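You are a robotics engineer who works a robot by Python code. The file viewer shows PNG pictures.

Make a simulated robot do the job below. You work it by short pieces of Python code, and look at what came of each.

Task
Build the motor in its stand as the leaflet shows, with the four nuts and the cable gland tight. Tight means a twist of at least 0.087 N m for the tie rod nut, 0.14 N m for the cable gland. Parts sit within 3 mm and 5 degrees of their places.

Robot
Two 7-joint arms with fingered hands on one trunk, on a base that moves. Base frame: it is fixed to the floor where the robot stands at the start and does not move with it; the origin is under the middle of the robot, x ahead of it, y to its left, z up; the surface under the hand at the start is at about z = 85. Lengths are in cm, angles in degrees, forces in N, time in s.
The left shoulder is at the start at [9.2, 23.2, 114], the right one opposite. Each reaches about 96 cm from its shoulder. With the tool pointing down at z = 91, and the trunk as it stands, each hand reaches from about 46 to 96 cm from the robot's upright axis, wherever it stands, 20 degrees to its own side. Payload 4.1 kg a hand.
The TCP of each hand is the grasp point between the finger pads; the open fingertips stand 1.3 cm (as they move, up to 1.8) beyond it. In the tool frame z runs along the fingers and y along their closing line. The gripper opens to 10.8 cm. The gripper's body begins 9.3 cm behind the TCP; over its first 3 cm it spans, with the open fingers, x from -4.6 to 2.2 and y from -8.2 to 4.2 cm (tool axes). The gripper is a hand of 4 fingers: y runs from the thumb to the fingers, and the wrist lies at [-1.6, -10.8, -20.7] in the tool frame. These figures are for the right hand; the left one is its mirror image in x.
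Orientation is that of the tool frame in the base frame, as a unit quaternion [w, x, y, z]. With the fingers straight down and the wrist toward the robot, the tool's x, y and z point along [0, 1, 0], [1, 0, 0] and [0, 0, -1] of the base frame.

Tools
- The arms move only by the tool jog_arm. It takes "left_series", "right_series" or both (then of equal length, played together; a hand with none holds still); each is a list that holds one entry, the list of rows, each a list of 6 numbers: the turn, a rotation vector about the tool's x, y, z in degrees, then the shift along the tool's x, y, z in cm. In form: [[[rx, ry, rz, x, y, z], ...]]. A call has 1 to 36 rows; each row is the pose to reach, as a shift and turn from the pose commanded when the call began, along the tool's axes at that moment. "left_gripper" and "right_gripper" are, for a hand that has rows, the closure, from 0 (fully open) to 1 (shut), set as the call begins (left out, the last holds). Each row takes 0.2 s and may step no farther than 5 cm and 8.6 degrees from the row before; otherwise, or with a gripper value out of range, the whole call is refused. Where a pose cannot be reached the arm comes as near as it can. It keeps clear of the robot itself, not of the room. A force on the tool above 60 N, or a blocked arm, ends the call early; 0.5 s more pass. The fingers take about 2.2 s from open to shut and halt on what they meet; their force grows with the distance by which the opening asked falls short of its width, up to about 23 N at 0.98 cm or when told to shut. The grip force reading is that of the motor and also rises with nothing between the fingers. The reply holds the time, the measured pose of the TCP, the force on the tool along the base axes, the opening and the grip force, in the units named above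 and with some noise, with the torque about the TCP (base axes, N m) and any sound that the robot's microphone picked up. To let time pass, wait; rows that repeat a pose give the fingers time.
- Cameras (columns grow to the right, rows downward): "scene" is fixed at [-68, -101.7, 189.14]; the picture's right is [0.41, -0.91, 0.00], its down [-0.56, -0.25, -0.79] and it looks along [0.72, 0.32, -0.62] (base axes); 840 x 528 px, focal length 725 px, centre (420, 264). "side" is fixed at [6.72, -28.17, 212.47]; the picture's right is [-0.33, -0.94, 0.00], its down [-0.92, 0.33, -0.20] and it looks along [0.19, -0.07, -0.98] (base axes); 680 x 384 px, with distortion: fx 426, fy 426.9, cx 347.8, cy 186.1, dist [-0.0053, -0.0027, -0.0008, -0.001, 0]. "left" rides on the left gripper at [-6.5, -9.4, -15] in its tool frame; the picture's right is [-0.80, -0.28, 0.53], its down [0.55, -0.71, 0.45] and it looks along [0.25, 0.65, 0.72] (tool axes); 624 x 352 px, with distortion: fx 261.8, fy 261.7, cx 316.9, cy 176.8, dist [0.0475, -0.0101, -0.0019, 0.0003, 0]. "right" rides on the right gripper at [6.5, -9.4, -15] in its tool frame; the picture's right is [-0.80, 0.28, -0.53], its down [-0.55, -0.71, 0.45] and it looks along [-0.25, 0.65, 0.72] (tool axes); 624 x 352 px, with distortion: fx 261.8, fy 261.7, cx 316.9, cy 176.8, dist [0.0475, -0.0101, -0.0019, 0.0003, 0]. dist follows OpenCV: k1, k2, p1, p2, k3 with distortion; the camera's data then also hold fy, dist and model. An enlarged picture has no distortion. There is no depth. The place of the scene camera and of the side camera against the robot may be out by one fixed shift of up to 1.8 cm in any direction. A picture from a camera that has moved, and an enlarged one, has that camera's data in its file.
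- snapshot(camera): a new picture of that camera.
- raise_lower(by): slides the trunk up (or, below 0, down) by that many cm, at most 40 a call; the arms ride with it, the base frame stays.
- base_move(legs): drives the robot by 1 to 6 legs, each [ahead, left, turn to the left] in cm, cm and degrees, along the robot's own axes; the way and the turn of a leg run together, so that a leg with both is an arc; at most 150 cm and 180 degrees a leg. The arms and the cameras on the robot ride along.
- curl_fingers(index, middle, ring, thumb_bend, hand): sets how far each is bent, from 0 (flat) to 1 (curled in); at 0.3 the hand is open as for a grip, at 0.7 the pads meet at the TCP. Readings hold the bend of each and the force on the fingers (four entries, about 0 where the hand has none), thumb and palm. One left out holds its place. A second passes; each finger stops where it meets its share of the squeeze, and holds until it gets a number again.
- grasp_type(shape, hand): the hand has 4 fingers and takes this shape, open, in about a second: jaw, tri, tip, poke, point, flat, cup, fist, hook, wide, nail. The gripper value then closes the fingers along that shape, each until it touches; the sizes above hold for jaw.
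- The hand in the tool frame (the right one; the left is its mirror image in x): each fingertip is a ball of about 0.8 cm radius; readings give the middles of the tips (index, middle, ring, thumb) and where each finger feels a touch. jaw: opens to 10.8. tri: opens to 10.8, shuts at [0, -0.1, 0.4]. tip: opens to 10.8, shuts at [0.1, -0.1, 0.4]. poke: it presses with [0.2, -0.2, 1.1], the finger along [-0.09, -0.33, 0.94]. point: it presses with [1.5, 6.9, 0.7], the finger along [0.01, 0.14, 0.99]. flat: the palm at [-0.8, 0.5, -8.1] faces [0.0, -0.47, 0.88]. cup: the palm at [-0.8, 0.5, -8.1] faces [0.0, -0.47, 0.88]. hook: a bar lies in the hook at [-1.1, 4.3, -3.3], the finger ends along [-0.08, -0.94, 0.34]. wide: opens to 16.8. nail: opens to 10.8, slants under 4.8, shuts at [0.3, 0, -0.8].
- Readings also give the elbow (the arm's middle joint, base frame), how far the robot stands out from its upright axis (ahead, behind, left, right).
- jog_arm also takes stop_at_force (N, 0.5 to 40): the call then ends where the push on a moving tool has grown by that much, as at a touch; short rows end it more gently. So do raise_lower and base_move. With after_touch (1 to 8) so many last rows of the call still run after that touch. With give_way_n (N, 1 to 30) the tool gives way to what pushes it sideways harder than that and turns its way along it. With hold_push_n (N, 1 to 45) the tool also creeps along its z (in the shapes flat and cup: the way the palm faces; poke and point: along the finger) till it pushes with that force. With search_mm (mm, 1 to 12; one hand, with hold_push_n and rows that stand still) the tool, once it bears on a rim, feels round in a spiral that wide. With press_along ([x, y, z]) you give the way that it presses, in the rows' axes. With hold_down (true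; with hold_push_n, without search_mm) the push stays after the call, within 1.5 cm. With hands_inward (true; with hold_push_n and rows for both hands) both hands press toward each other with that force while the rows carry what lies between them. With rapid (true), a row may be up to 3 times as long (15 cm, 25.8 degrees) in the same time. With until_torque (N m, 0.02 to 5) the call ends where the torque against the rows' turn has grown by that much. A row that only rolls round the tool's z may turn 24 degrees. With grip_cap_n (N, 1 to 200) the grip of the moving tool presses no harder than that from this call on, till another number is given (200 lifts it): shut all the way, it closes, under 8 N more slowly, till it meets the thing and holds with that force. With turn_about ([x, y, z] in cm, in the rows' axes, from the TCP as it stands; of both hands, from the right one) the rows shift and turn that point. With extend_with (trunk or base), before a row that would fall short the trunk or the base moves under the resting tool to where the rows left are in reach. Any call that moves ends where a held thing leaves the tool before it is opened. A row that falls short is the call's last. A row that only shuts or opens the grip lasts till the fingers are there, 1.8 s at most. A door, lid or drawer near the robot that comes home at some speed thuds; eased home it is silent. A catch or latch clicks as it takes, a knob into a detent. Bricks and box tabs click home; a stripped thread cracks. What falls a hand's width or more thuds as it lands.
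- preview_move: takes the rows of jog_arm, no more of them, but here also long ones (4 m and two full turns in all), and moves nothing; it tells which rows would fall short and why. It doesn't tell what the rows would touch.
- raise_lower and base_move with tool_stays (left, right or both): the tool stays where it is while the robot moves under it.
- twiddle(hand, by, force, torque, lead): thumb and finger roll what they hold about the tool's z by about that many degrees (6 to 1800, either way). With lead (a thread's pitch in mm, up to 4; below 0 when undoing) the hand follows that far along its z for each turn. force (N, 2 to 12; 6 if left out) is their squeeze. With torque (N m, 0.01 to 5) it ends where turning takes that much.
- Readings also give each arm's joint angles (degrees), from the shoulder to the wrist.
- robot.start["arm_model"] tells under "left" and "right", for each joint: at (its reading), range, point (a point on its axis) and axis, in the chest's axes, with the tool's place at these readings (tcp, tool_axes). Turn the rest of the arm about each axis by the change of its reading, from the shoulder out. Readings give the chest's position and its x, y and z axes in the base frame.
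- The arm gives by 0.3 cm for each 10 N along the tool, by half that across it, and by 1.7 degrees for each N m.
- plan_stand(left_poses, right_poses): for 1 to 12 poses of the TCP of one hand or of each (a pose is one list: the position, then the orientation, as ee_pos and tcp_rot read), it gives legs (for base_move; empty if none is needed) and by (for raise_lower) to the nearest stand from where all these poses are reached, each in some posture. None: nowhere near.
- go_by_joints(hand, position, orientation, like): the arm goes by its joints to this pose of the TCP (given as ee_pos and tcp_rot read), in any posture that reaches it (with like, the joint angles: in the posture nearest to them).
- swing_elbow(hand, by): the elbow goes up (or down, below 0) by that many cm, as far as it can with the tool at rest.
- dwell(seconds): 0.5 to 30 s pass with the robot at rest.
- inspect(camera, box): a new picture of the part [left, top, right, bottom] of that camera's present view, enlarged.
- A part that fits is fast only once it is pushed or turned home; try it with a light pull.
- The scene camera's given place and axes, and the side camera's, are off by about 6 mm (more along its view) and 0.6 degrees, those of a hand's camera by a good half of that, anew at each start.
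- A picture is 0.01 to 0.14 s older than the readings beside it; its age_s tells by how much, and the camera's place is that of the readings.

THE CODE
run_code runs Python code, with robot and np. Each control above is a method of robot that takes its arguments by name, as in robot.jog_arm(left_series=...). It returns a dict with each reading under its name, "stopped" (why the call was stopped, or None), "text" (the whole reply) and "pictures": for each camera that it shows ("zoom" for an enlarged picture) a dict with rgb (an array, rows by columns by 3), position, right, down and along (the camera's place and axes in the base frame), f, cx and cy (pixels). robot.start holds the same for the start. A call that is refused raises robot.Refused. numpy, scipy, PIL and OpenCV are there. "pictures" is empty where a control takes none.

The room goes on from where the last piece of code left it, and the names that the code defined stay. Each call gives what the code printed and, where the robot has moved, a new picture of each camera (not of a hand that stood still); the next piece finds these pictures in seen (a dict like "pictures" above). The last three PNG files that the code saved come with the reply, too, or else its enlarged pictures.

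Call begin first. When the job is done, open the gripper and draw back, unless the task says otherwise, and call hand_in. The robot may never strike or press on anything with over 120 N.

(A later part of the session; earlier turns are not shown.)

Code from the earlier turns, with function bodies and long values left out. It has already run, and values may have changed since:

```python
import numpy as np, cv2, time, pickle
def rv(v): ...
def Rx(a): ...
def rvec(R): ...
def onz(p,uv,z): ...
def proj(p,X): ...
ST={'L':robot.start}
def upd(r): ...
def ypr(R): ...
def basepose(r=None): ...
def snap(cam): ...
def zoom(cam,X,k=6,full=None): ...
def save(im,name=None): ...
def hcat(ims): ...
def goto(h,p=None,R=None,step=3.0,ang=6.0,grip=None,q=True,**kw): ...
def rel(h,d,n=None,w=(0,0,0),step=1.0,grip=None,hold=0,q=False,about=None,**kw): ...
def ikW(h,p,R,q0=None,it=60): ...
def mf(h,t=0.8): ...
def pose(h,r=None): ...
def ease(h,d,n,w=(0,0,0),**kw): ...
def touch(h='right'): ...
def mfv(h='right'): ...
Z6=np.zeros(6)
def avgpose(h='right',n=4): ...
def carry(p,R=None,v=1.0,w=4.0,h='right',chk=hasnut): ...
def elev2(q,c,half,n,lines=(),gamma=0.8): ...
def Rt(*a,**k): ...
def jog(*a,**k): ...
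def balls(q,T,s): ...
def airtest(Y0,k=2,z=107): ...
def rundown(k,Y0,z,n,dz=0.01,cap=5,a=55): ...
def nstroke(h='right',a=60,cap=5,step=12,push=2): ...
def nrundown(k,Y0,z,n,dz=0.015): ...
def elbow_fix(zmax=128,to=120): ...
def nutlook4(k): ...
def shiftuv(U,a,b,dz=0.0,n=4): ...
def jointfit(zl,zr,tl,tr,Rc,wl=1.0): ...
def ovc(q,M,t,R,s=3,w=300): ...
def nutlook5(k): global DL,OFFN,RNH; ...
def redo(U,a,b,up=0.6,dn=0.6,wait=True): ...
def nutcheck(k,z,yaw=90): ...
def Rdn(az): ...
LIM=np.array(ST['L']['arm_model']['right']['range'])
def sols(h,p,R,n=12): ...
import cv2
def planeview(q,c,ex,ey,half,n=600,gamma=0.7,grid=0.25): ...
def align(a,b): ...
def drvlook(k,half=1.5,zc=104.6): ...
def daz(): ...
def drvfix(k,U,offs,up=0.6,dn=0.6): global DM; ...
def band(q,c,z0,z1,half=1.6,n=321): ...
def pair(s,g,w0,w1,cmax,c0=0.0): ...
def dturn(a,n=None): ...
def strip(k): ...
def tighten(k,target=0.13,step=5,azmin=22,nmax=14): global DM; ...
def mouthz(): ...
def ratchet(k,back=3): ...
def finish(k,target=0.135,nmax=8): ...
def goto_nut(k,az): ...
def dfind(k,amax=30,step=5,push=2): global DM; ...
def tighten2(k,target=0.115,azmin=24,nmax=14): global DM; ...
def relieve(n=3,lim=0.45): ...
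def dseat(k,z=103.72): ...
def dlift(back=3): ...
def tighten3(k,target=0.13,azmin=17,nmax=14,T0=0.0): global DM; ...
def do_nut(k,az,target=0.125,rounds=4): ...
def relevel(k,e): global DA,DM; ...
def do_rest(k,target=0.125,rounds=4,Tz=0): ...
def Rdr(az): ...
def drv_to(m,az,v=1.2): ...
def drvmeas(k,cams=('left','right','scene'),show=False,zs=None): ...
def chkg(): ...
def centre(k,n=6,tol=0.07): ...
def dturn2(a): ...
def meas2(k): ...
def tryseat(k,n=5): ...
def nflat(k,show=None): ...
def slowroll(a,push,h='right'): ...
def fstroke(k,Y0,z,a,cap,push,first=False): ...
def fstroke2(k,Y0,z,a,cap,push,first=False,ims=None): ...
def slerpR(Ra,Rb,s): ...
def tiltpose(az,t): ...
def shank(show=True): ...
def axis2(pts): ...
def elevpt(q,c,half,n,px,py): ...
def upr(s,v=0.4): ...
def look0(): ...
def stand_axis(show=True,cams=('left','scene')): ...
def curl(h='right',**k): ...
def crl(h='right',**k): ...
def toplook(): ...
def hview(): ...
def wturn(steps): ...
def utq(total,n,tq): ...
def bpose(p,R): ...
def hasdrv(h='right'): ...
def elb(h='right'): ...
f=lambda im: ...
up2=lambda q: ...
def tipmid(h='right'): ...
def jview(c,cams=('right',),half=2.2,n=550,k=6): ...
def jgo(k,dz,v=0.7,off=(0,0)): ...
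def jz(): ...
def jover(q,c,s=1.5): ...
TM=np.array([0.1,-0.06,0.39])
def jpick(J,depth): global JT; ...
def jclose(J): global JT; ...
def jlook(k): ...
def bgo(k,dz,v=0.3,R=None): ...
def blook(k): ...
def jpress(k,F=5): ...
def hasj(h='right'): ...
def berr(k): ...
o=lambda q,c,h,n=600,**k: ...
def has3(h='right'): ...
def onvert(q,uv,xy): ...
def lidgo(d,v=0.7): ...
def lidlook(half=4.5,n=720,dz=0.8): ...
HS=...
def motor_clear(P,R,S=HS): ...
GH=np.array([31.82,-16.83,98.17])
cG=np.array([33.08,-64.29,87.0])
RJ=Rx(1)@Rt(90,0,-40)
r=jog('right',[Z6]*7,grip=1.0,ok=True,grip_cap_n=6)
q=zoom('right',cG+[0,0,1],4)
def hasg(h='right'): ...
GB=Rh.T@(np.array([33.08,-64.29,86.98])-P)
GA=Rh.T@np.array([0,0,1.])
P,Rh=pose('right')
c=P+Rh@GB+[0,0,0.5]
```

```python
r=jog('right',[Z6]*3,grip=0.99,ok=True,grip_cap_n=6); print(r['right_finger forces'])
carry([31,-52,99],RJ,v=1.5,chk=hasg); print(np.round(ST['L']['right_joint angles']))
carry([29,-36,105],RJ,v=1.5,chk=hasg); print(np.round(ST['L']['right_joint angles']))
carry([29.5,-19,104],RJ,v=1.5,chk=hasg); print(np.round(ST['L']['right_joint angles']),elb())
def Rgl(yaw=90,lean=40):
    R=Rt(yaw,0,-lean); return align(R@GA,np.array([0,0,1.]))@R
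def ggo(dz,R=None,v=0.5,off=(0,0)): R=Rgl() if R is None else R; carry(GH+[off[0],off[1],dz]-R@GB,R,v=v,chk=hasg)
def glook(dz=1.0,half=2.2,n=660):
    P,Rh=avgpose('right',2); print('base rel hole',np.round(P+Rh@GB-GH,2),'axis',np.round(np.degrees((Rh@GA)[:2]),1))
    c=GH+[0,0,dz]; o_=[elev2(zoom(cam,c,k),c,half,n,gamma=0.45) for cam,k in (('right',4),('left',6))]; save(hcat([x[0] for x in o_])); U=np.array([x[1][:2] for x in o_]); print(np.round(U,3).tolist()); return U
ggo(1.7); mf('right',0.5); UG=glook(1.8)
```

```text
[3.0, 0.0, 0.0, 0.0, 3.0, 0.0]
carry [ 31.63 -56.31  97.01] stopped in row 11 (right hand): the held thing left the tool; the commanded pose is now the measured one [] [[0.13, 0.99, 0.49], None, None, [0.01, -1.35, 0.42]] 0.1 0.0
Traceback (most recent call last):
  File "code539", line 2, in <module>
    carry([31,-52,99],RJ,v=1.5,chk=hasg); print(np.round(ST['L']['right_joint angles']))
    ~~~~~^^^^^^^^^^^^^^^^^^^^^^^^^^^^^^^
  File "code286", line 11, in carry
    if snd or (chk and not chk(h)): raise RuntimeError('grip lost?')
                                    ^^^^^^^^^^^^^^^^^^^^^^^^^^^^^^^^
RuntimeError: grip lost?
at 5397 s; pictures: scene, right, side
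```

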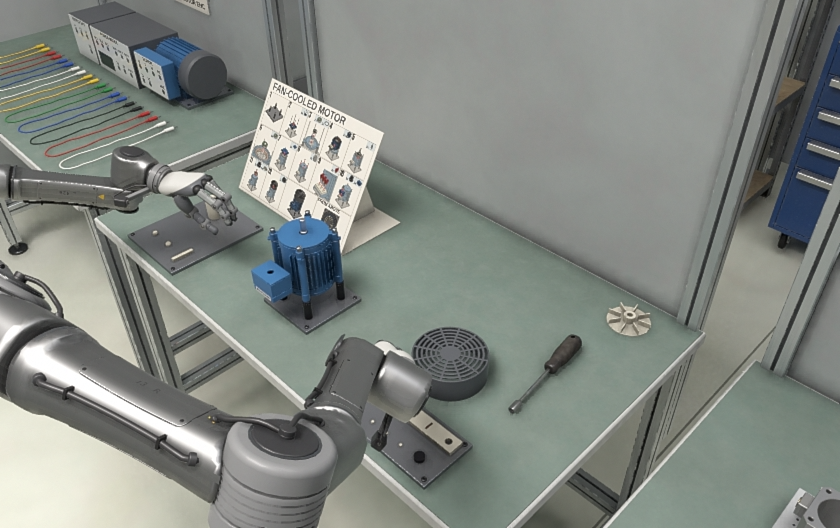

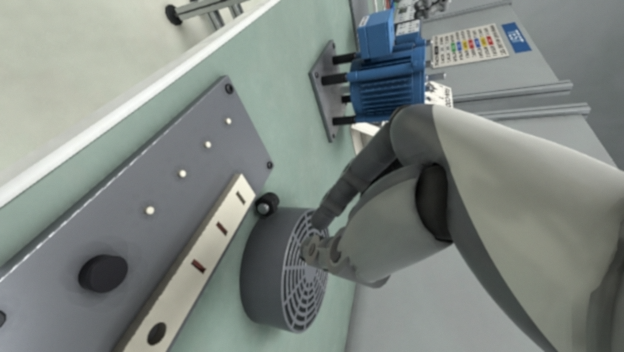

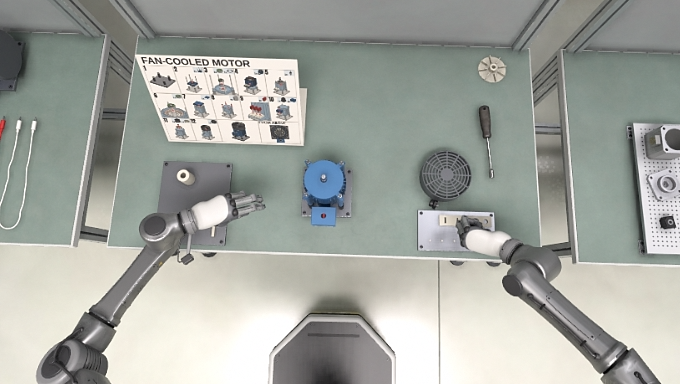

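```python
print(ST['L']['heard'])
q=snap('side'); cG=np.array(onz(q,(433.5,203),86.3)); print(cG)
qa=zoom('right',cG,6); qs=zoom('side',cG,6)
save(hcat([cv2.resize((255*(qa['rgb']/255.)**0.45).astype(np.uint8),(1070,600)),o(qs,cG,4,600,gamma=0.45)]))
```

```text
snap
[ 38.275 -49.062  86.3  ]
at 5397 s; pictures: v0463_x.png
```

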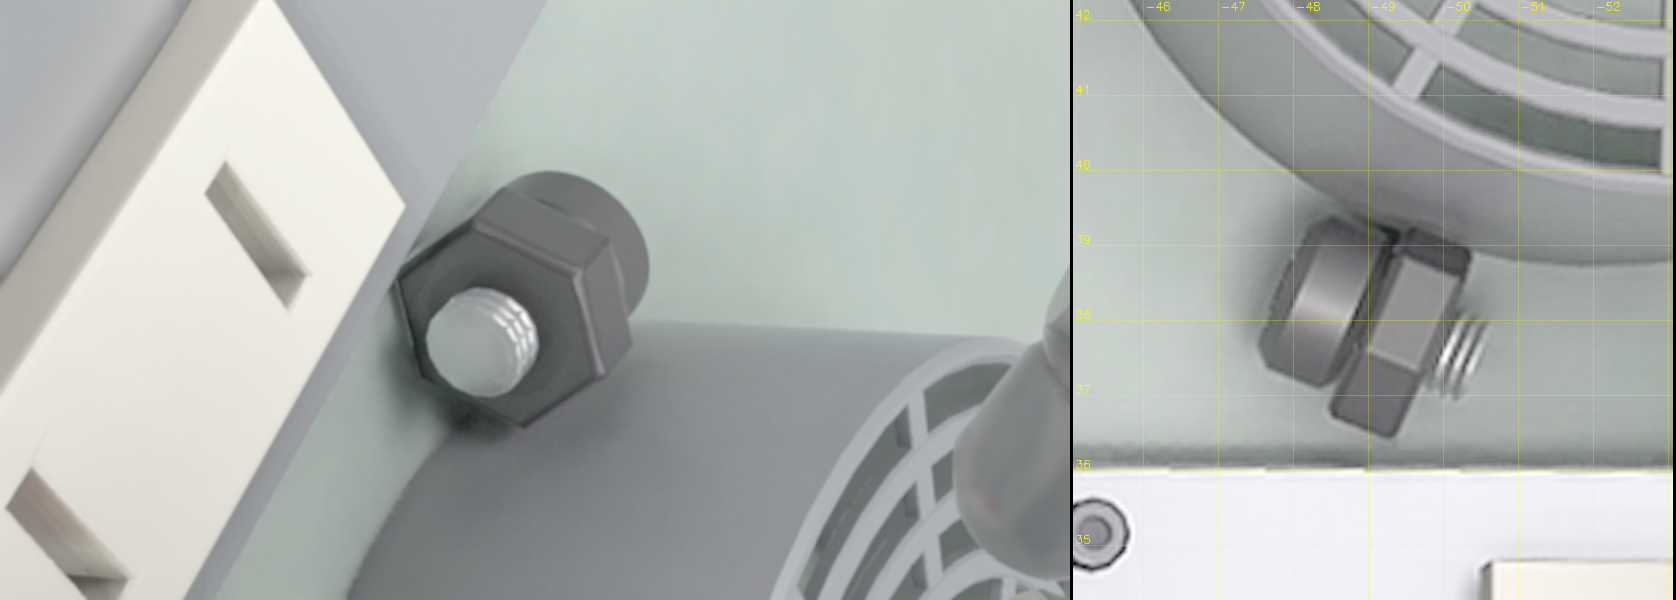

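```python
s=624/1070; print(onz(qa,np.array([480,343])*s,86.3))
gS=np.array([37.49,-50.4,86.3]); gD=np.array([38.55,-47.75,86.3]); gm=(gS+gD)/2
Rg=Rt(68,0,-45)
jog('right',[Z6]*3,grip=0.62,ok=True,grip_cap_n=200); print(ST['L']['right_gripper_width'])
goto('right',gm+[-3,1.2,8],Rg); carry(gm+[-1.2,0.5,3.2]-Rg@TM,Rg,chk=None); mf('right',0.5); print(np.round(ST['L']['right_joint angles']),elb())
qb=zoom('right',gm,4); im,u=elev2(qb,gm,3,720,gamma=0.45); print(u); save(hcat([im,o(qb,gm,3,720,gamma=0.45)]))
```

```text
[ 37.691 -50.154  86.3  ]
3.83
carry [ 36.75 -48.44  90.02]  [] [[0.13, 0.99, 0.49], None, None, [0.01, -1.35, 0.42]] 0.0 0.0
[ 12.  48. -39. 107.  17. -33. -24.] [-10.2 -69.6 108.6]
[ 0.113 -0.994 -0.   ]
at 5403 s; pictures: scene, right, side, v0464_x.png
```

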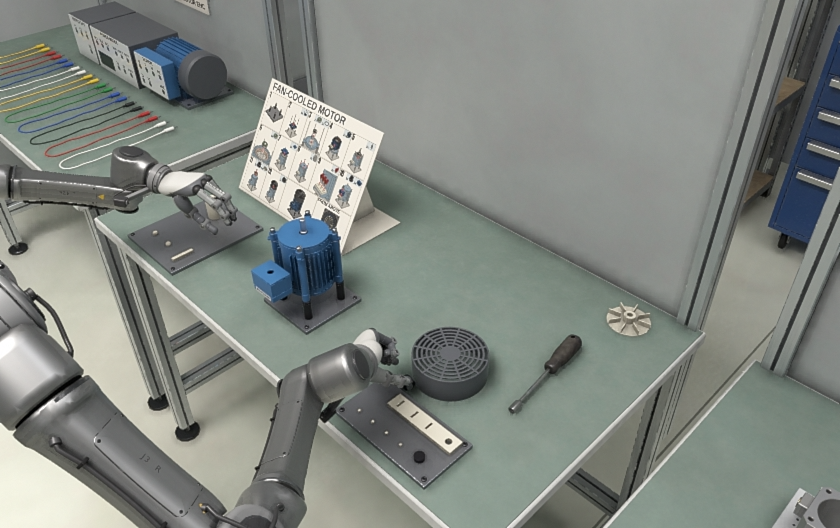

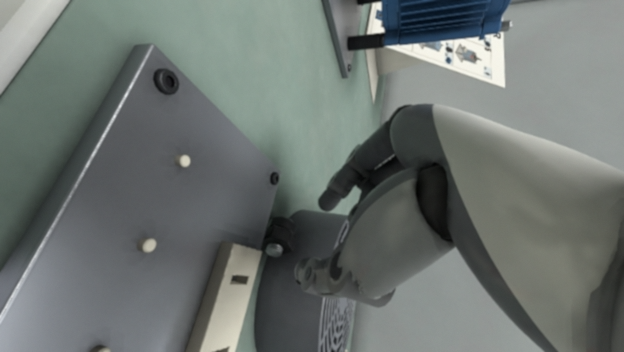

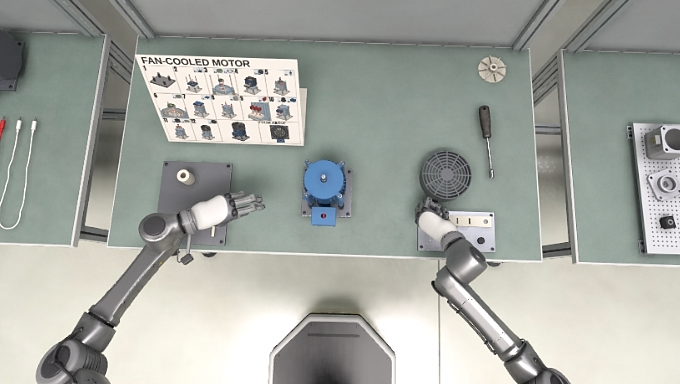

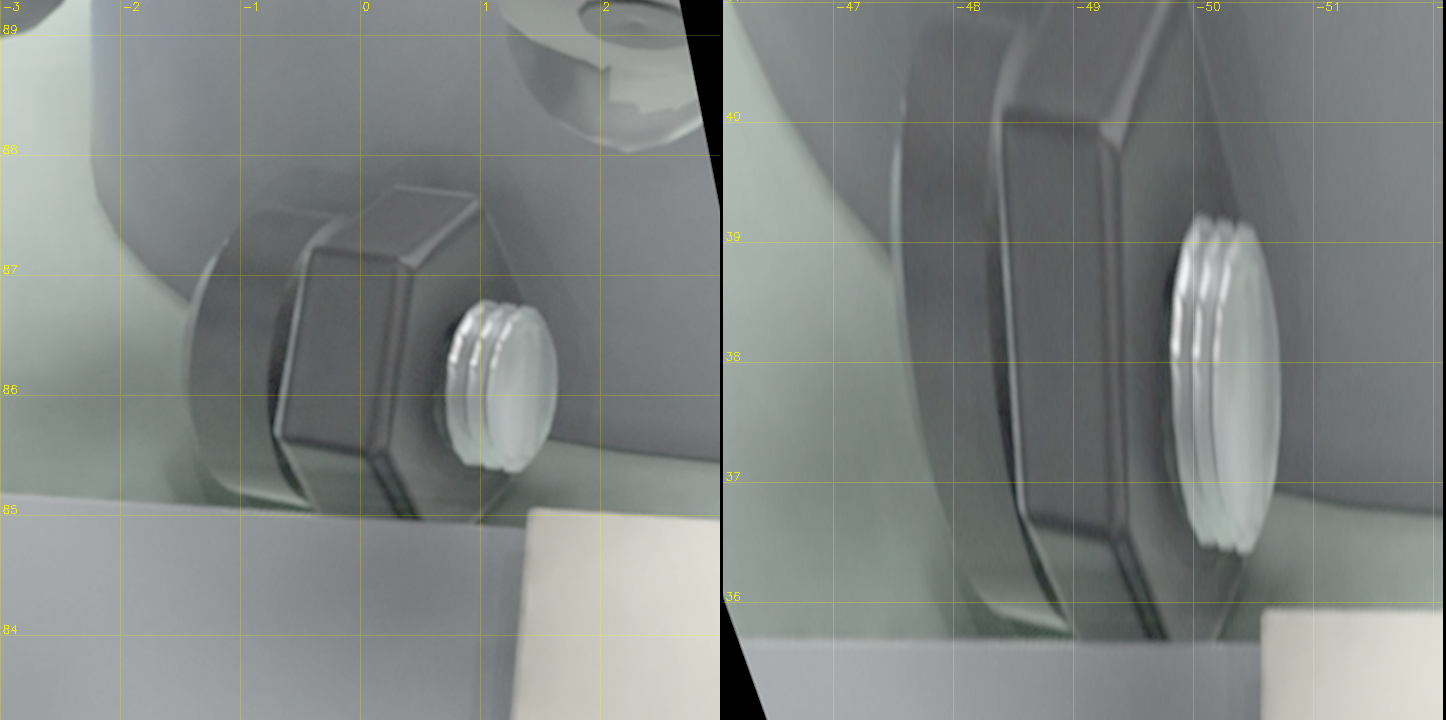

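```python
gm=np.array([38.07,-49.06,86.32])
carry(gm+[-0.2,0.1,2.2]-Rg@TM,Rg,v=0.5,chk=None)
r=rel('right',gm-Rg@TM-pose('right')[0],n=8,ok=True,stop_at_force=3.0); mf('right',0.5); P,Rh=avgpose('right',2); print(P+Rh@TM-gm,mfv('right'),ST['L']['right_finger forces'])
a=elev2(zoom('right',gm,4),gm,3,600,gamma=0.45)[0]
if not r['stopped']:
    r=jog('right',[Z6]*7,grip=1.0,ok=True,grip_cap_n=5); print(r['right_gripper_width'],r['right_finger forces'],touch('right'),r['right_fingertips'],np.round(mfv('right'),1))
save(hcat([a,elev2(zoom('right',gm,4),gm,3,600,gamma=0.45)[0]]))
```

```text
carry [ 37.61 -48.69  88.67]  [] [[0.13, 0.99, 0.49], None, None, [0.01, -1.35, 0.42]] 0.0 0.1
R p [ 37.81 -48.92  86.87] ypr [ 67.8   0.  -45.1] F [ 0.1 -0.5 -0.1] T [-0.01  0.02  0.02] w 3.86 g 0.0 stop: None
[-0.114  0.015  0.214] [0.004 0.13  0.12 ] [0.0, 0.0, 0.0, 0.0, 0.1, 0.1]
2.55 [4.5, 0.0, 0.1, 0.0, 4.4, 0.1] [[-0.03, 1.42, 0.36], None, None, [-0.06, -1.41, 0.36]] [[0.02, 1.96, 0.38], [-0.91, -0.32, -6.14], [-2.69, -0.58, -6.88], [-0.11, -2.12, 0.23]] [ 0.1 -0.   0. ]
at 5410 s; pictures: scene, right, side, v0465_x.png
```

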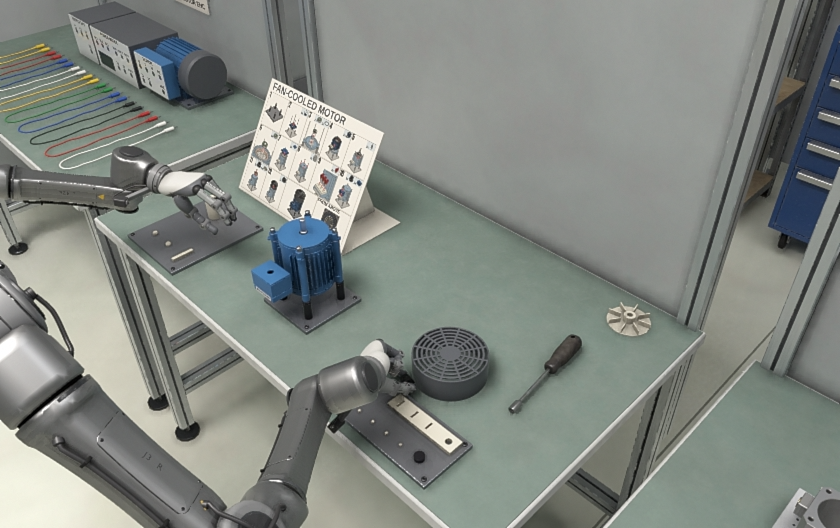

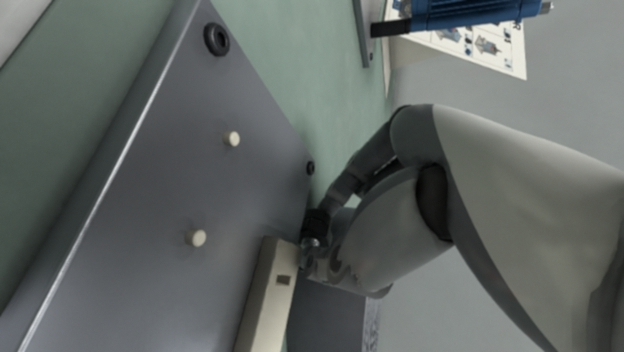

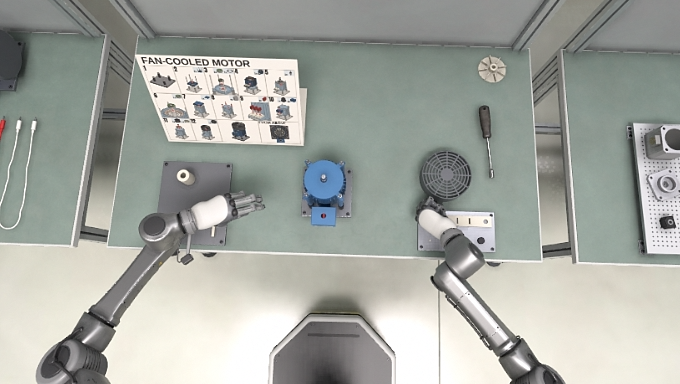

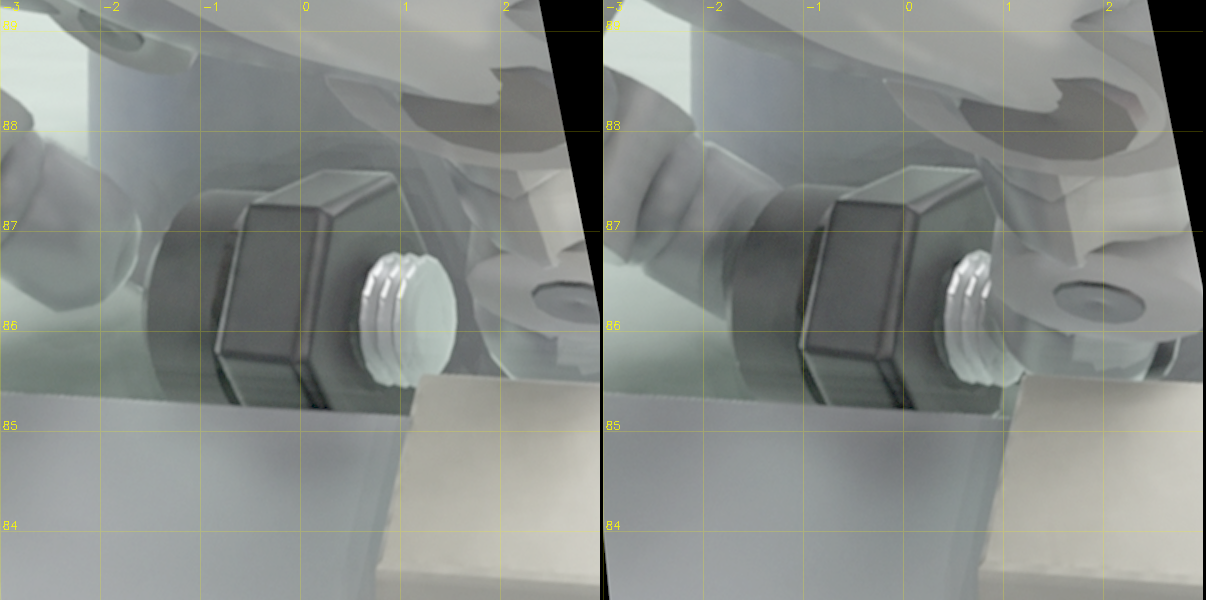

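```python
def hasg(h='right'):
    f=ST['L'][h+'_finger forces']; return f[0]>1.5 and f[4]>1.5 and ST['L'][h+'_gripper_width']>1.2
P,Rh=pose('right'); carry(P+[-0.3,0.15,2.2],v=0.6,chk=hasg); carry(P+[-4,0,4.5],v=0.8,chk=hasg)
goto('left',[28,8,100],Rt(-65,40))
r=robot.base_move(legs=[[5,-6,0]],tool_stays='right'); upd(r); print(r['stopped'],basepose(),pose('right')[0],pose('left')[0],touch('right'),hasg())
GX=np.array([0.0,-0.39,0.5]); Rs=Rt(0,0,-15); cS=np.array([32.9,-56.03,86.98])
carry(cS+[0,0,4]-Rs@GX,Rs,v=0.8,w=4,chk=hasg); print(np.round(ST['L']['right_joint angles']),elb())
carry(cS+[0,0,2.0]-Rs@GX,Rs,v=0.5,chk=hasg); mf('right',0.5); P,Rh=avgpose('right',2); print(P+Rh@GX-cS)
q=zoom('right',cS+[0,0,1.2],4); im,u=elev2(q,cS+[0,0,1.2],2.5,750,gamma=0.45); print(u,q['position']); save(hcat([im,o(q,cS,2.5,750,gamma=0.6)]))
```

```text
carry [ 37.72 -48.81  88.99]  [] [[0.03, 1.33, 0.48], None, None, [-0.13, -1.38, 0.39]] 4.3 4.3
carry [ 33.68 -48.96  91.34]  [] [[0.03, 1.34, 0.36], None, None, [-0.13, -1.41, 0.45]] 4.4 4.3
None [-22.263 -25.298   0.3  ] [ 33.762 -48.888  91.39 ] [ 33.19    2.104 100.03 ] [[0.06, 1.41, 0.34], None, None, [-0.11, -1.36, 0.38]] True
carry [ 33.41 -55.96  91.38]  [] [[-0.01, 1.44, 0.44], None, None, [-0.15, -1.33, 0.31]] 4.3 4.1
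[  6.  18. -17. 116.  -6. -85.  16.] [ -7.7 -60.1  97.8]
carry [ 33.17 -56.01  89.39]  [] [[0.02, 1.43, 0.48], None, None, [-0.07, -1.29, 0.36]] 4.2 4.2
[-0.125 -0.113  1.938]
[-0.761 -0.649  0.   ] [ 23.909 -45.498 102.075]
at 5428 s; pictures: scene, right, side, v0466_x.png
```

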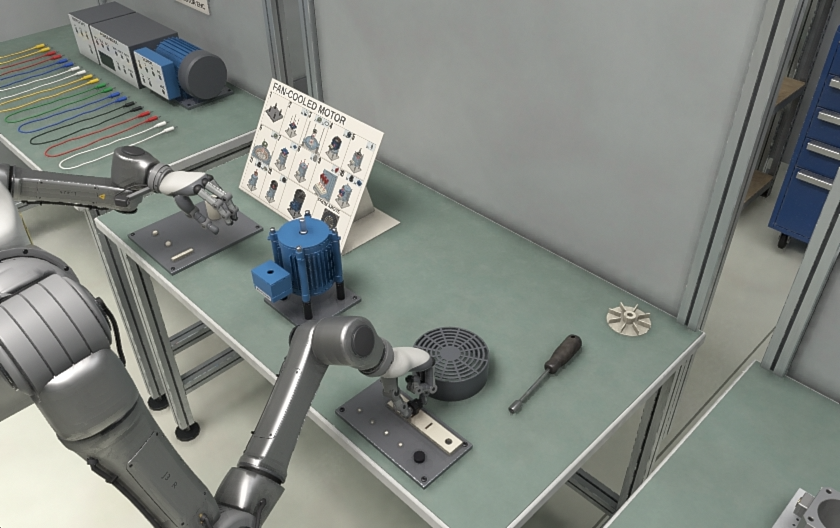

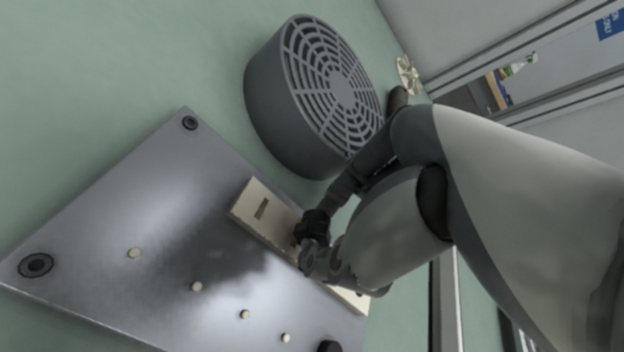

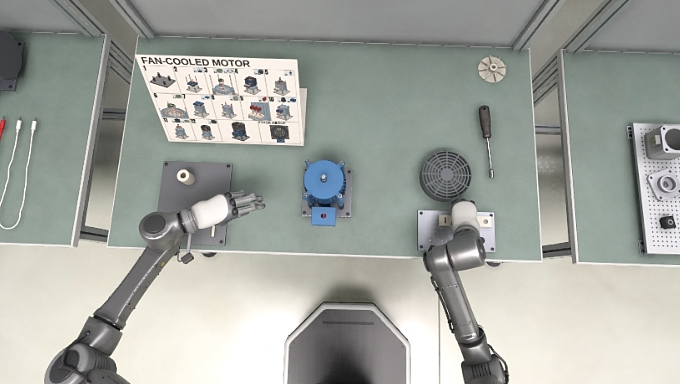

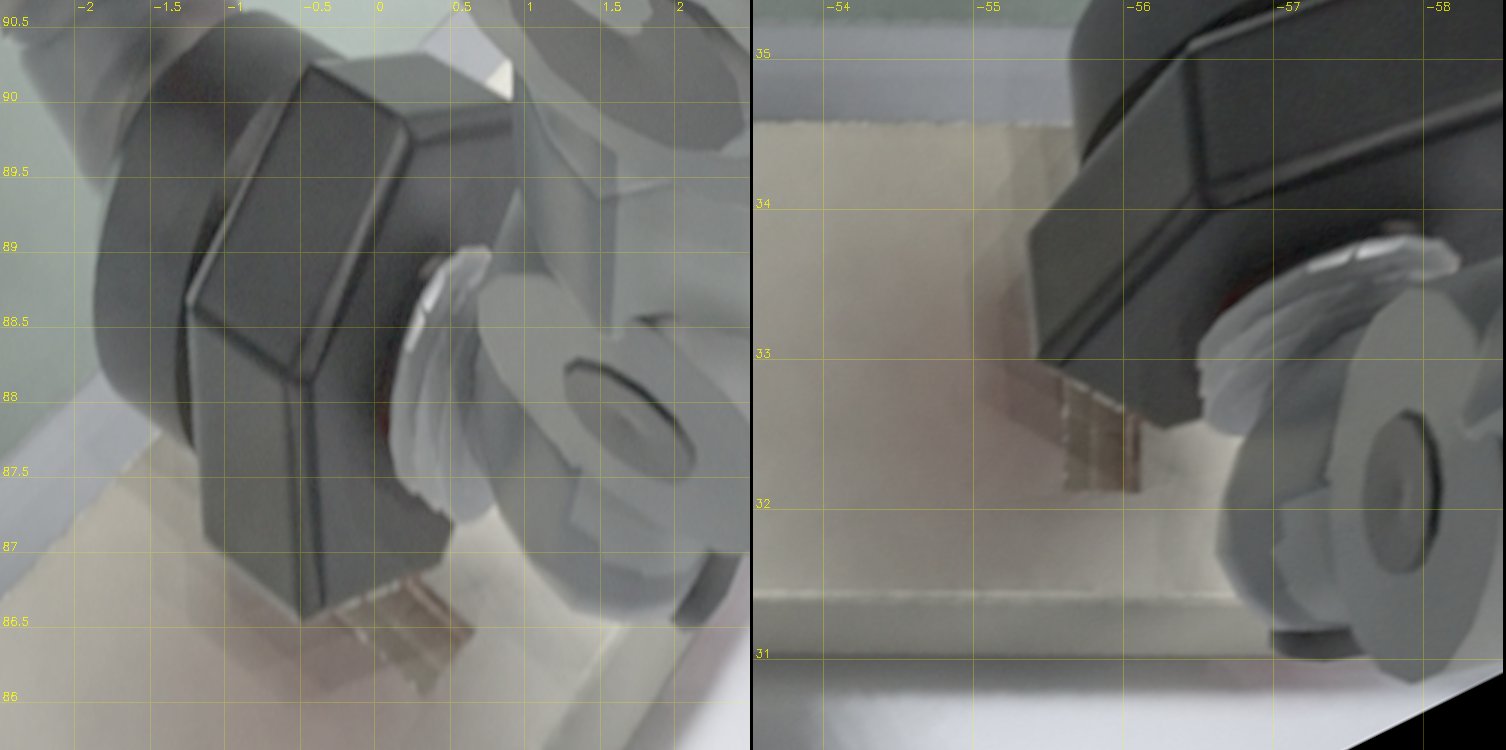

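```python
from scipy.optimize import least_squares
c=cS+[0,0,1.2]; E=lambda px,py: np.array(proj(q,elevpt(q,c,2.5,750,px,py))).ravel()
obs=[((0,90),(410,135)),((0,30),(303,385)),((0,-30),(315,615)),((0,-90),(440,565)),((0.83,90),(312,65)),((0.83,30),(188,300)),((0.83,-30),(205,540))]
def hp_(x,a,r=1.36): return np.array([x-0.415,r*np.cos(np.radians(a)),r*np.sin(np.radians(a))])
c0=P+Rh@GX
def res(v):
    R=rv(v[3:]); return np.r_[np.concatenate([np.array(proj(q,v[:3]+R@hp_(*m))).ravel()-E(*p) for m,p in obs]),(v[0]-c0[0])*20]
f=least_squares(res,np.r_[c0,0,0,0]); print(np.round(f.x[:3]-c0,2),np.round(f.x[3:],1),np.round(f.fun,1))
print('bottom corner',np.round(f.x[:3]+rv(f.x[3:])@hp_(0.415,-90),2))
for z in (86.9,87.1,87.3): 
    X=np.array([32.12,-55.85,86.98]); o_=q['position']; print(z,np.round(o_+(X-o_)*(z-o_[2])/(X[2]-o_[2]),2))
```

```text
[-0.05  0.34 -0.03] [-0.8  3.9  2.1] [ 2.2 -0.4  0.1 -2.1 -1.1 -1.1 -0.1 -1.2 -0.7  0.  -1.7  3.6  1.4  1.1 -1. ]
bottom corner [ 32.63 -55.83  87.53]
86.9 [ 32.16 -55.9   86.9 ]
87.1 [ 32.05 -55.77  87.1 ]
87.3 [ 31.95 -55.63  87.3 ]
at 5428 s; pictures: none, as the robot has not moved
```

```python
ease('right',[0,0.02,0],4,w=(0.8,-4.5,-2),ok=True)
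r=rel('right',[0,0,-0.95],n=8,ok=True,stop_at_force=2.5); mf('right',0.5); P,Rh=avgpose('right',2); print(P+Rh@GX-cS,mfv('right'))
q=zoom('right',cS+[0,0,1.2],4); save(elev2(q,cS+[0,0,1.2],2.5,750,gamma=0.45)[0])
```

```text
R p [ 33.31 -56.05  88.76] ypr [ -2.2   4.4 -13.9] F [ 0.7 -0.4  1.3] T [ 0.02  0.02 -0.03] w 2.35 g 5.2 stop: stopped in row 8 (right hand): the force on the tool changed by as much as was asked; the commanded pose now lies on the row's line, as far along as the tool got
    right_touch: [[0.04, 1.38, 0.42], -, -, [-0.1, -1.42, 0.27]] | stopped in row 8 (right hand): the force on the tool changed by as much as was asked; the commanded pose now lies on the row's line, as far along as the tool got
[ 0.048 -0.113  1.271] [ 0.238 -0.369 -0.02 ]
at 5433 s; pictures: scene, right, side, v0467_x.png
```

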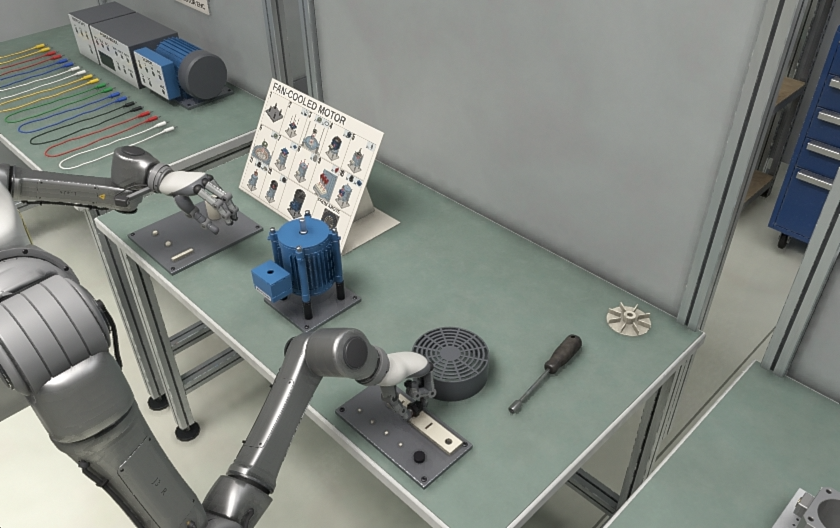

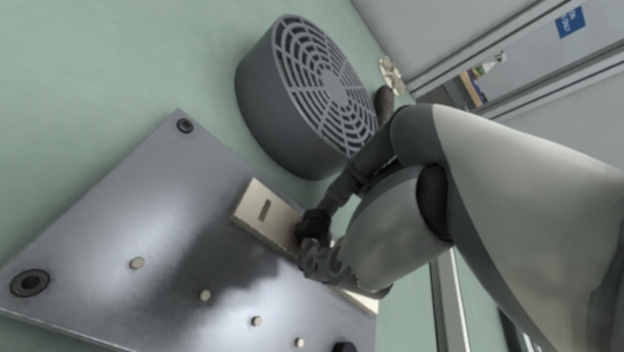

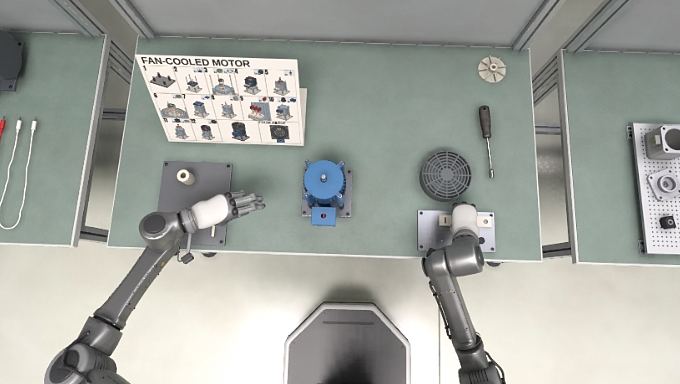

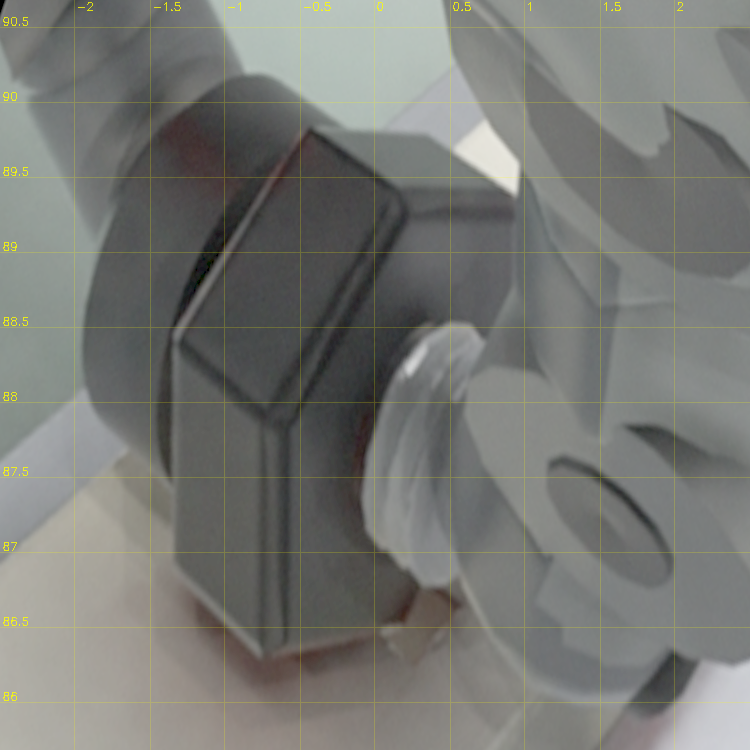

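```python
r=jog('right',[Z6]*5,grip=0.66,ok=True); print(r['right_gripper_width'],r['right_finger forces'])
a=elev2(zoom('right',cS+[0,0,1.2],4),cS+[0,0,1.2],2.5,600,gamma=0.45)[0]
rel('right',[0,0,4],n=5,ok=True,q=True)
save(hcat([a,elev2(zoom('right',cS+[0,0,1.2],5),cS+[0,0,1.2],2.5,600,gamma=0.45)[0]]))
```

```text
3.63 [0.0, 0.0, 0.0, 0.0, 0.0, 0.0]
at 5437 s; pictures: scene, right, side, v0468_x.png
```

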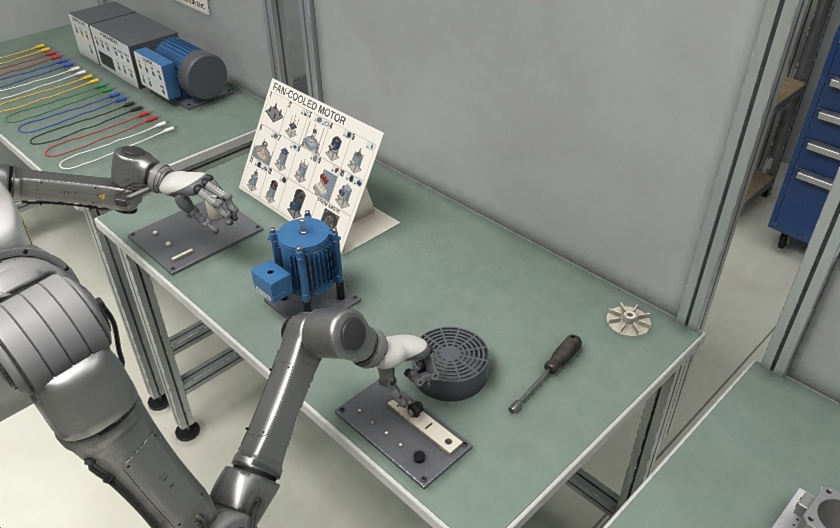

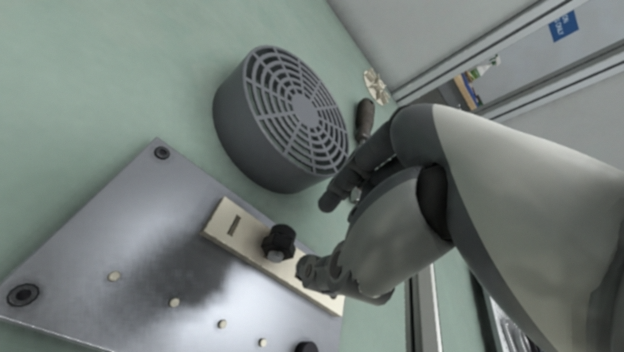

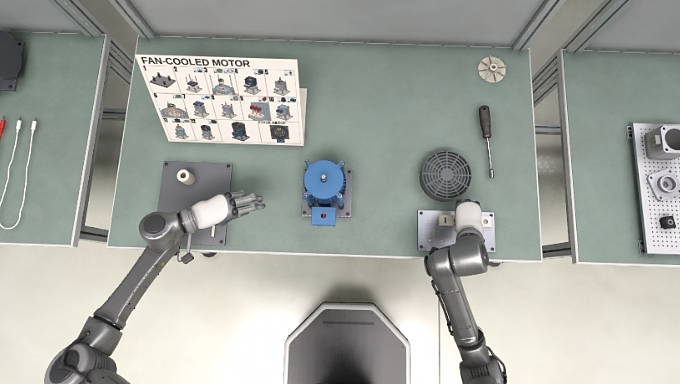

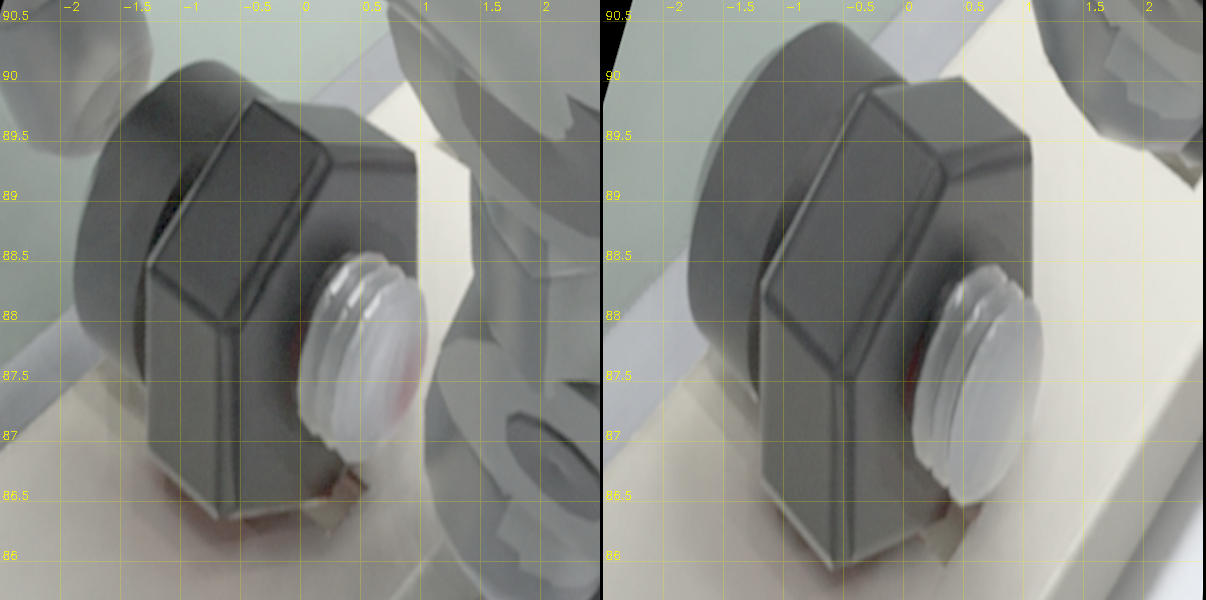

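```python
print(pose('right'))
print(TM,GH)
```

```text
(array([ 33.199, -55.959,  92.85 ]), array([[ 0.059,  0.996,  0.064],
       [ 0.97 , -0.042, -0.24 ],
       [-0.236,  0.076, -0.969]]))
[ 0.1  -0.06  0.39] [ 31.82 -16.83  98.17]
at 5437 s; pictures: none, as the robot has not moved
```

```python
qs=snap('scene'); qd=snap('side'); qr=snap('right'); ql=snap('left')
import inspect
from PIL import Image
Image.fromarray(qs['rgb']).save('a.png'); Image.fromarray(qr['rgb']).save('b.png'); Image.fromarray(qd['rgb']).save('c.png')
print(ST['L']['right_joint angles'])
```

```text
[4.8, 16.6, -15.7, 118.3, -9.4, -83.6, 18.7]
at 5437 s; pictures: a.png, b.png, c.png
```

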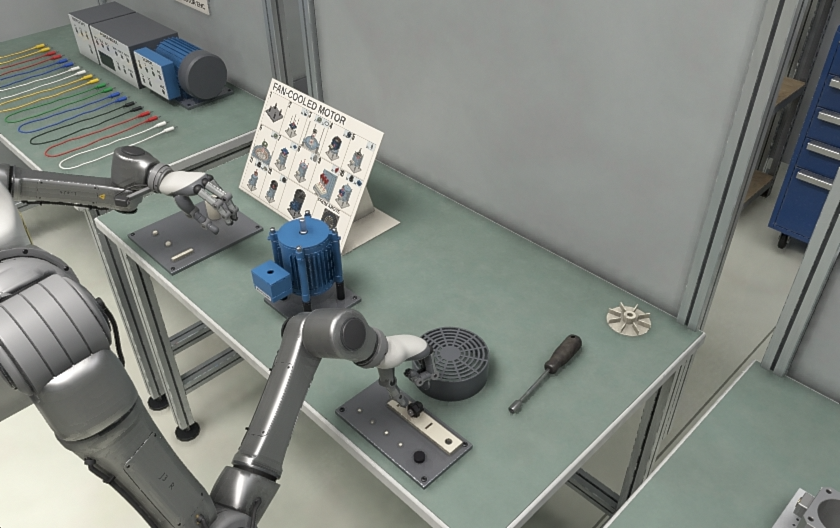

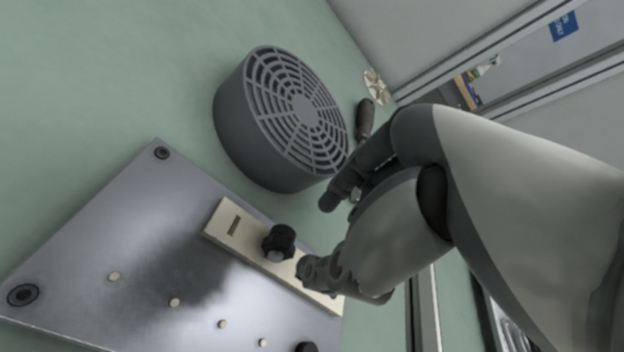

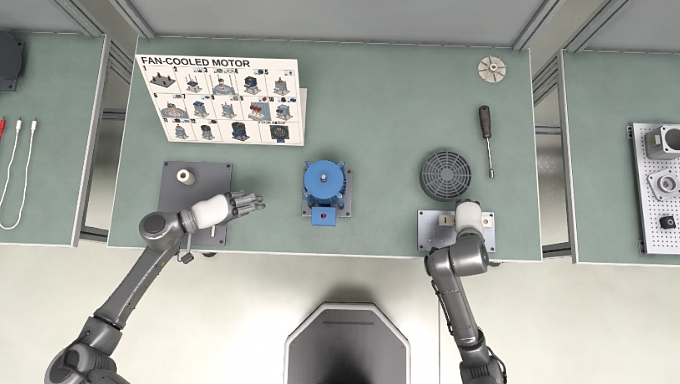

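```python
GC=np.array([32.95,-56.05,88.25])
print(HS.shape, ST['L']['right_fingertips'], ST['L']['right_gripper_width'])
print(np.round(HS[HS[:,2]>-5],1))
q0=np.array(ST['L']['right_joint angles'])
for roll in (25,35,45,55):
    R=Rt(90,0,roll); P=GC-R@TM
    X=P+HS[:,:3]@R.T
    dr=np.linalg.norm(X[:,:2]-[46.5,-52.5],axis=1)-7.3; dz=X[:,2]-90.45
    cl=np.where((dr>0)&(dz>0),np.hypot(dr,dz),np.maximum(dr,dz))-HS[:,3]
    print(roll,'cover',cl.min().round(2),'low',(X[:,2]-HS[:,3]).min().round(2),[ (np.round(s[0]).tolist(),round(s[2],1)) for s in sols('right',P,R,10)][:3])
print(LIM)
```

```text
Traceback (most recent call last):
  File "code549", line 2, in <module>
    print(HS.shape, ST['L']['right_fingertips'], ST['L']['right_gripper_width'])
          ^^^^^^^^
AttributeError: 'tuple' object has no attribute 'shape'
at 5437 s; pictures: none, as the robot has not moved
```

```python
HSP=motor_clear.__defaults__[0]
print(HSP.shape, ST['L']['right_fingertips'], ST['L']['right_gripper_width'])
print(np.round(HSP,1))
q0=np.array(ST['L']['right_joint angles'])
for roll in (25,35,45,55):
    R=Rt(90,0,roll); P=GC-R@TM
    X=P+HSP[:,:3]@R.T
    dr=np.linalg.norm(X[:,:2]-[46.5,-52.5],axis=1)-7.3; dz=X[:,2]-90.45
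    cl=np.where((dr>0)&(dz>0),np.hypot(dr,dz),np.maximum(dr,dz))-HSP[:,3]
    print(roll,'cover',cl.min().round(2),'low',(X[:,2]-HSP[:,3]).min().round(2),[ (np.round(s[0]).tolist(),round(s[2],1)) for s in sols('right',P,R,10)][:3])
print(LIM)
```

```text
(17, 4) [[0.02, 2.59, 0.55], [-0.9, -0.4, -5.15], [-2.75, -0.79, -5.94], [-0.22, -2.54, 0.27]] 3.63
[[  0.1   2.    0.4   1. ]
 [  0.4   3.4  -0.7   1. ]
 [  0.8   4.5  -3.1   1.1]
 [  1.2   3.3  -7.8   1.3]
 [ -0.8   3.3  -7.8   1.3]
 [ -0.9   2.8  -2.4   1.2]
 [ -0.9   0.2  -3.    1. ]
 [ -2.7   2.6  -2.8   1.2]
 [ -2.7   0.   -3.7   1. ]
 [ -2.8   3.2  -8.    1.3]
 [ -2.7   3.   -5.4   1.1]
 [  0.   -2.    0.3   1. ]
 [  0.1  -2.8  -1.4   1. ]
 [  0.3  -3.5  -4.8   1.3]
 [  0.5  -3.8  -9.5   2. ]
 [ -3.5   1.   -9.5   1.6]
 [ -3.5  -3.  -12.    1.6]]
!! restored roll
<function roll at 0x7fb6c64d1da0> cover 1.16 low 87.29 [([58.0, 52.0, -97.0, 50.0, -33.0, 75.0, 85.0], np.float64(39.7)), ([51.0, 52.0, -64.0, 69.0, 121.0, -80.0, -67.0], np.float64(35.5)), ([78.0, 4.0, 132.0, 71.0, 93.0, 103.0, 32.0], np.float64(12.0))]
!! restored roll
<function roll at 0x7fb6c64d1da0> cover 0.04 low 87.29 [([59.0, 43.0, -104.0, 33.0, -26.0, 89.0, 85.0], np.float64(25.7)), ([54.0, 45.0, -66.0, 53.0, 124.0, -91.0, -69.0], np.float64(24.2)), ([73.0, 9.0, 132.0, 55.0, 88.0, 108.0, 46.0], np.float64(7.5))]
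!! restored roll
<function roll at 0x7fb6c64d1da0> cover -0.91 low 87.29 []
!! restored roll
<function roll at 0x7fb6c64d1da0> cover -1.18 low 86.64 []
[[ -66.  170.]
 [ -23.  147.]
 [-147.  147.]
 [   2.  144.]
 [-164.  164.]
 [-115.  115.]
 [-172.  172.]]
at 5437 s; pictures: none, as the robot has not moved
```

```python
def track(h,poses,q=None,n=10):
    q=np.array(ST['L'][h+'_joint angles'],float) if q is None else np.array(q,float)
    for (Pa,Ra),(Pb,Rb) in zip(poses[:-1],poses[1:]):
        worst=999;err=0
        for s in np.linspace(0,1,n+1)[1:]:
            r=ikW(h,Pa+(Pb-Pa)*s,rv(rvec(Rb@Ra.T)*s)@Ra,q); q=r[0]; worst=min(worst,r[2]); err=max(err,r[1])
        print(np.round(Pb,1),np.round(ypr(Rb)),np.round(q).tolist(),'margin',round(worst,1),'err',round(err,2))
    return q
P,R=pose('right')
def at(c,R): return (np.array(c,float)-R@TM,R)
up=np.array([0,0,1.])
seq=[(P,R),(P+[0,0,8],R),at(GC+10*up,Rt(90,0,25)),at(GC,Rt(90,0,25)),at(GC+12*up,Rt(90,0,25)),at(GC+[-2,0,14],Rt(90,0,-65)),at(GH+[-1,-12,5],Rt(90,0,-65)),at(GH+0.6*up,Rt(90,0,-65)),at(GH+0.6*up,Rt(120,0,-65)),at(GH+0.6*up,Rt(50,0,-65))]
track('right',seq)
for yw in (30,45,60,90,120,135,150):
    print(yw,[round(motor_clear(*at(GH+0.8*up,Rt(yw,0,-l))),2) for l in (30,45,55,65)])
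print(basepose(), ST['L'].get('chest_position'), [k for k in ST['L'] if 'chest' in k])
```

```text
[ 33.2 -56.  100.8] [ -2.   4. -14.] [43.0, 71.0, -73.0, 132.0, 17.0, -80.0, 82.0] margin 12.2 err 0.0
[ 33.2 -56.   98.6] [90. -0. 25.] [56.0, 61.0, -62.0, 81.0, 125.0, -82.0, -59.0] margin 13.0 err 0.0
[ 33.2 -56.   88.6] [90. -0. 25.] [50.0, 52.0, -63.0, 69.0, 120.0, -80.0, -67.0] margin 33.6 err 0.0
[ 33.2 -56.  100.6] [90. -0. 25.] [57.0, 62.0, -62.0, 83.0, 126.0, -83.0, -57.0] margin 32.5 err 0.0
[ 30.6 -56.  102.5] [ 90.  -0. -65.] [-7.0, 70.0, -29.0, 117.0, -36.0, 3.0, 14.0] margin 12.6 err 0.0
[ 30.5 -28.8 103.4] [ 90.  -0. -65.] [45.0, 50.0, -89.0, 128.0, -31.0, -51.0, 17.0] margin 15.6 err 0.0
[ 31.5 -16.8  99. ] [ 90.  -0. -65.] [36.0, 27.0, -80.0, 113.0, -27.0, -53.0, 2.0] margin 17.0 err 0.0
[ 31.5 -16.9  99. ] [120.  -0. -65.] [51.0, 42.0, -89.0, 105.0, -44.0, -12.0, 29.0] margin 30.4 err 0.0
[ 31.6 -16.6  99. ] [ 50.  -0. -65.] [24.0, -1.0, -69.0, 94.0, -46.0, -84.0, 1.0] margin 22.0 err 0.0
30 [np.float64(-0.42), np.float64(-0.2), np.float64(-0.12), np.float64(-0.08)]
45 [np.float64(-0.07), np.float64(0.58), np.float64(0.58), np.float64(0.58)]
60 [np.float64(0.48), np.float64(1.05), np.float64(1.05), np.float64(1.05)]
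90 [np.float64(1.87), np.float64(2.09), np.float64(2.09), np.float64(2.09)]
120 [np.float64(1.06), np.float64(1.08), np.float64(1.1), np.float64(1.11)]
135 [np.float64(0.59), np.float64(0.61), np.float64(0.63), np.float64(0.64)]
150 [np.float64(0.21), np.float64(0.23), np.float64(0.24), np.float64(0.25)]
[-22.263 -25.298   0.3  ] None ['chest position', 'chest axes']
at 5437 s; pictures: none, as the robot has not moved
```

```python
P,R=pose('right')
goto('right',P+[0,0,7],R)
Pp,Rp=at(GC+9*up,Rt(45,0,0)); goto('right',Pp,Rp)
Pp,Rp=at(GC+8*up,Rt(90,0,25)); goto('right',Pp,Rp)
print(pose('right')[0],ypr(pose('right')[1]),ST['L']['right_joint angles'])
```

```text
[ 33.235 -56.053  96.54 ] [89.992 -0.1   25.254] [36.7, 46.0, -24.3, 82.2, 99.9, -102.7, -49.9]
at 5442 s; pictures: scene, right, side
```

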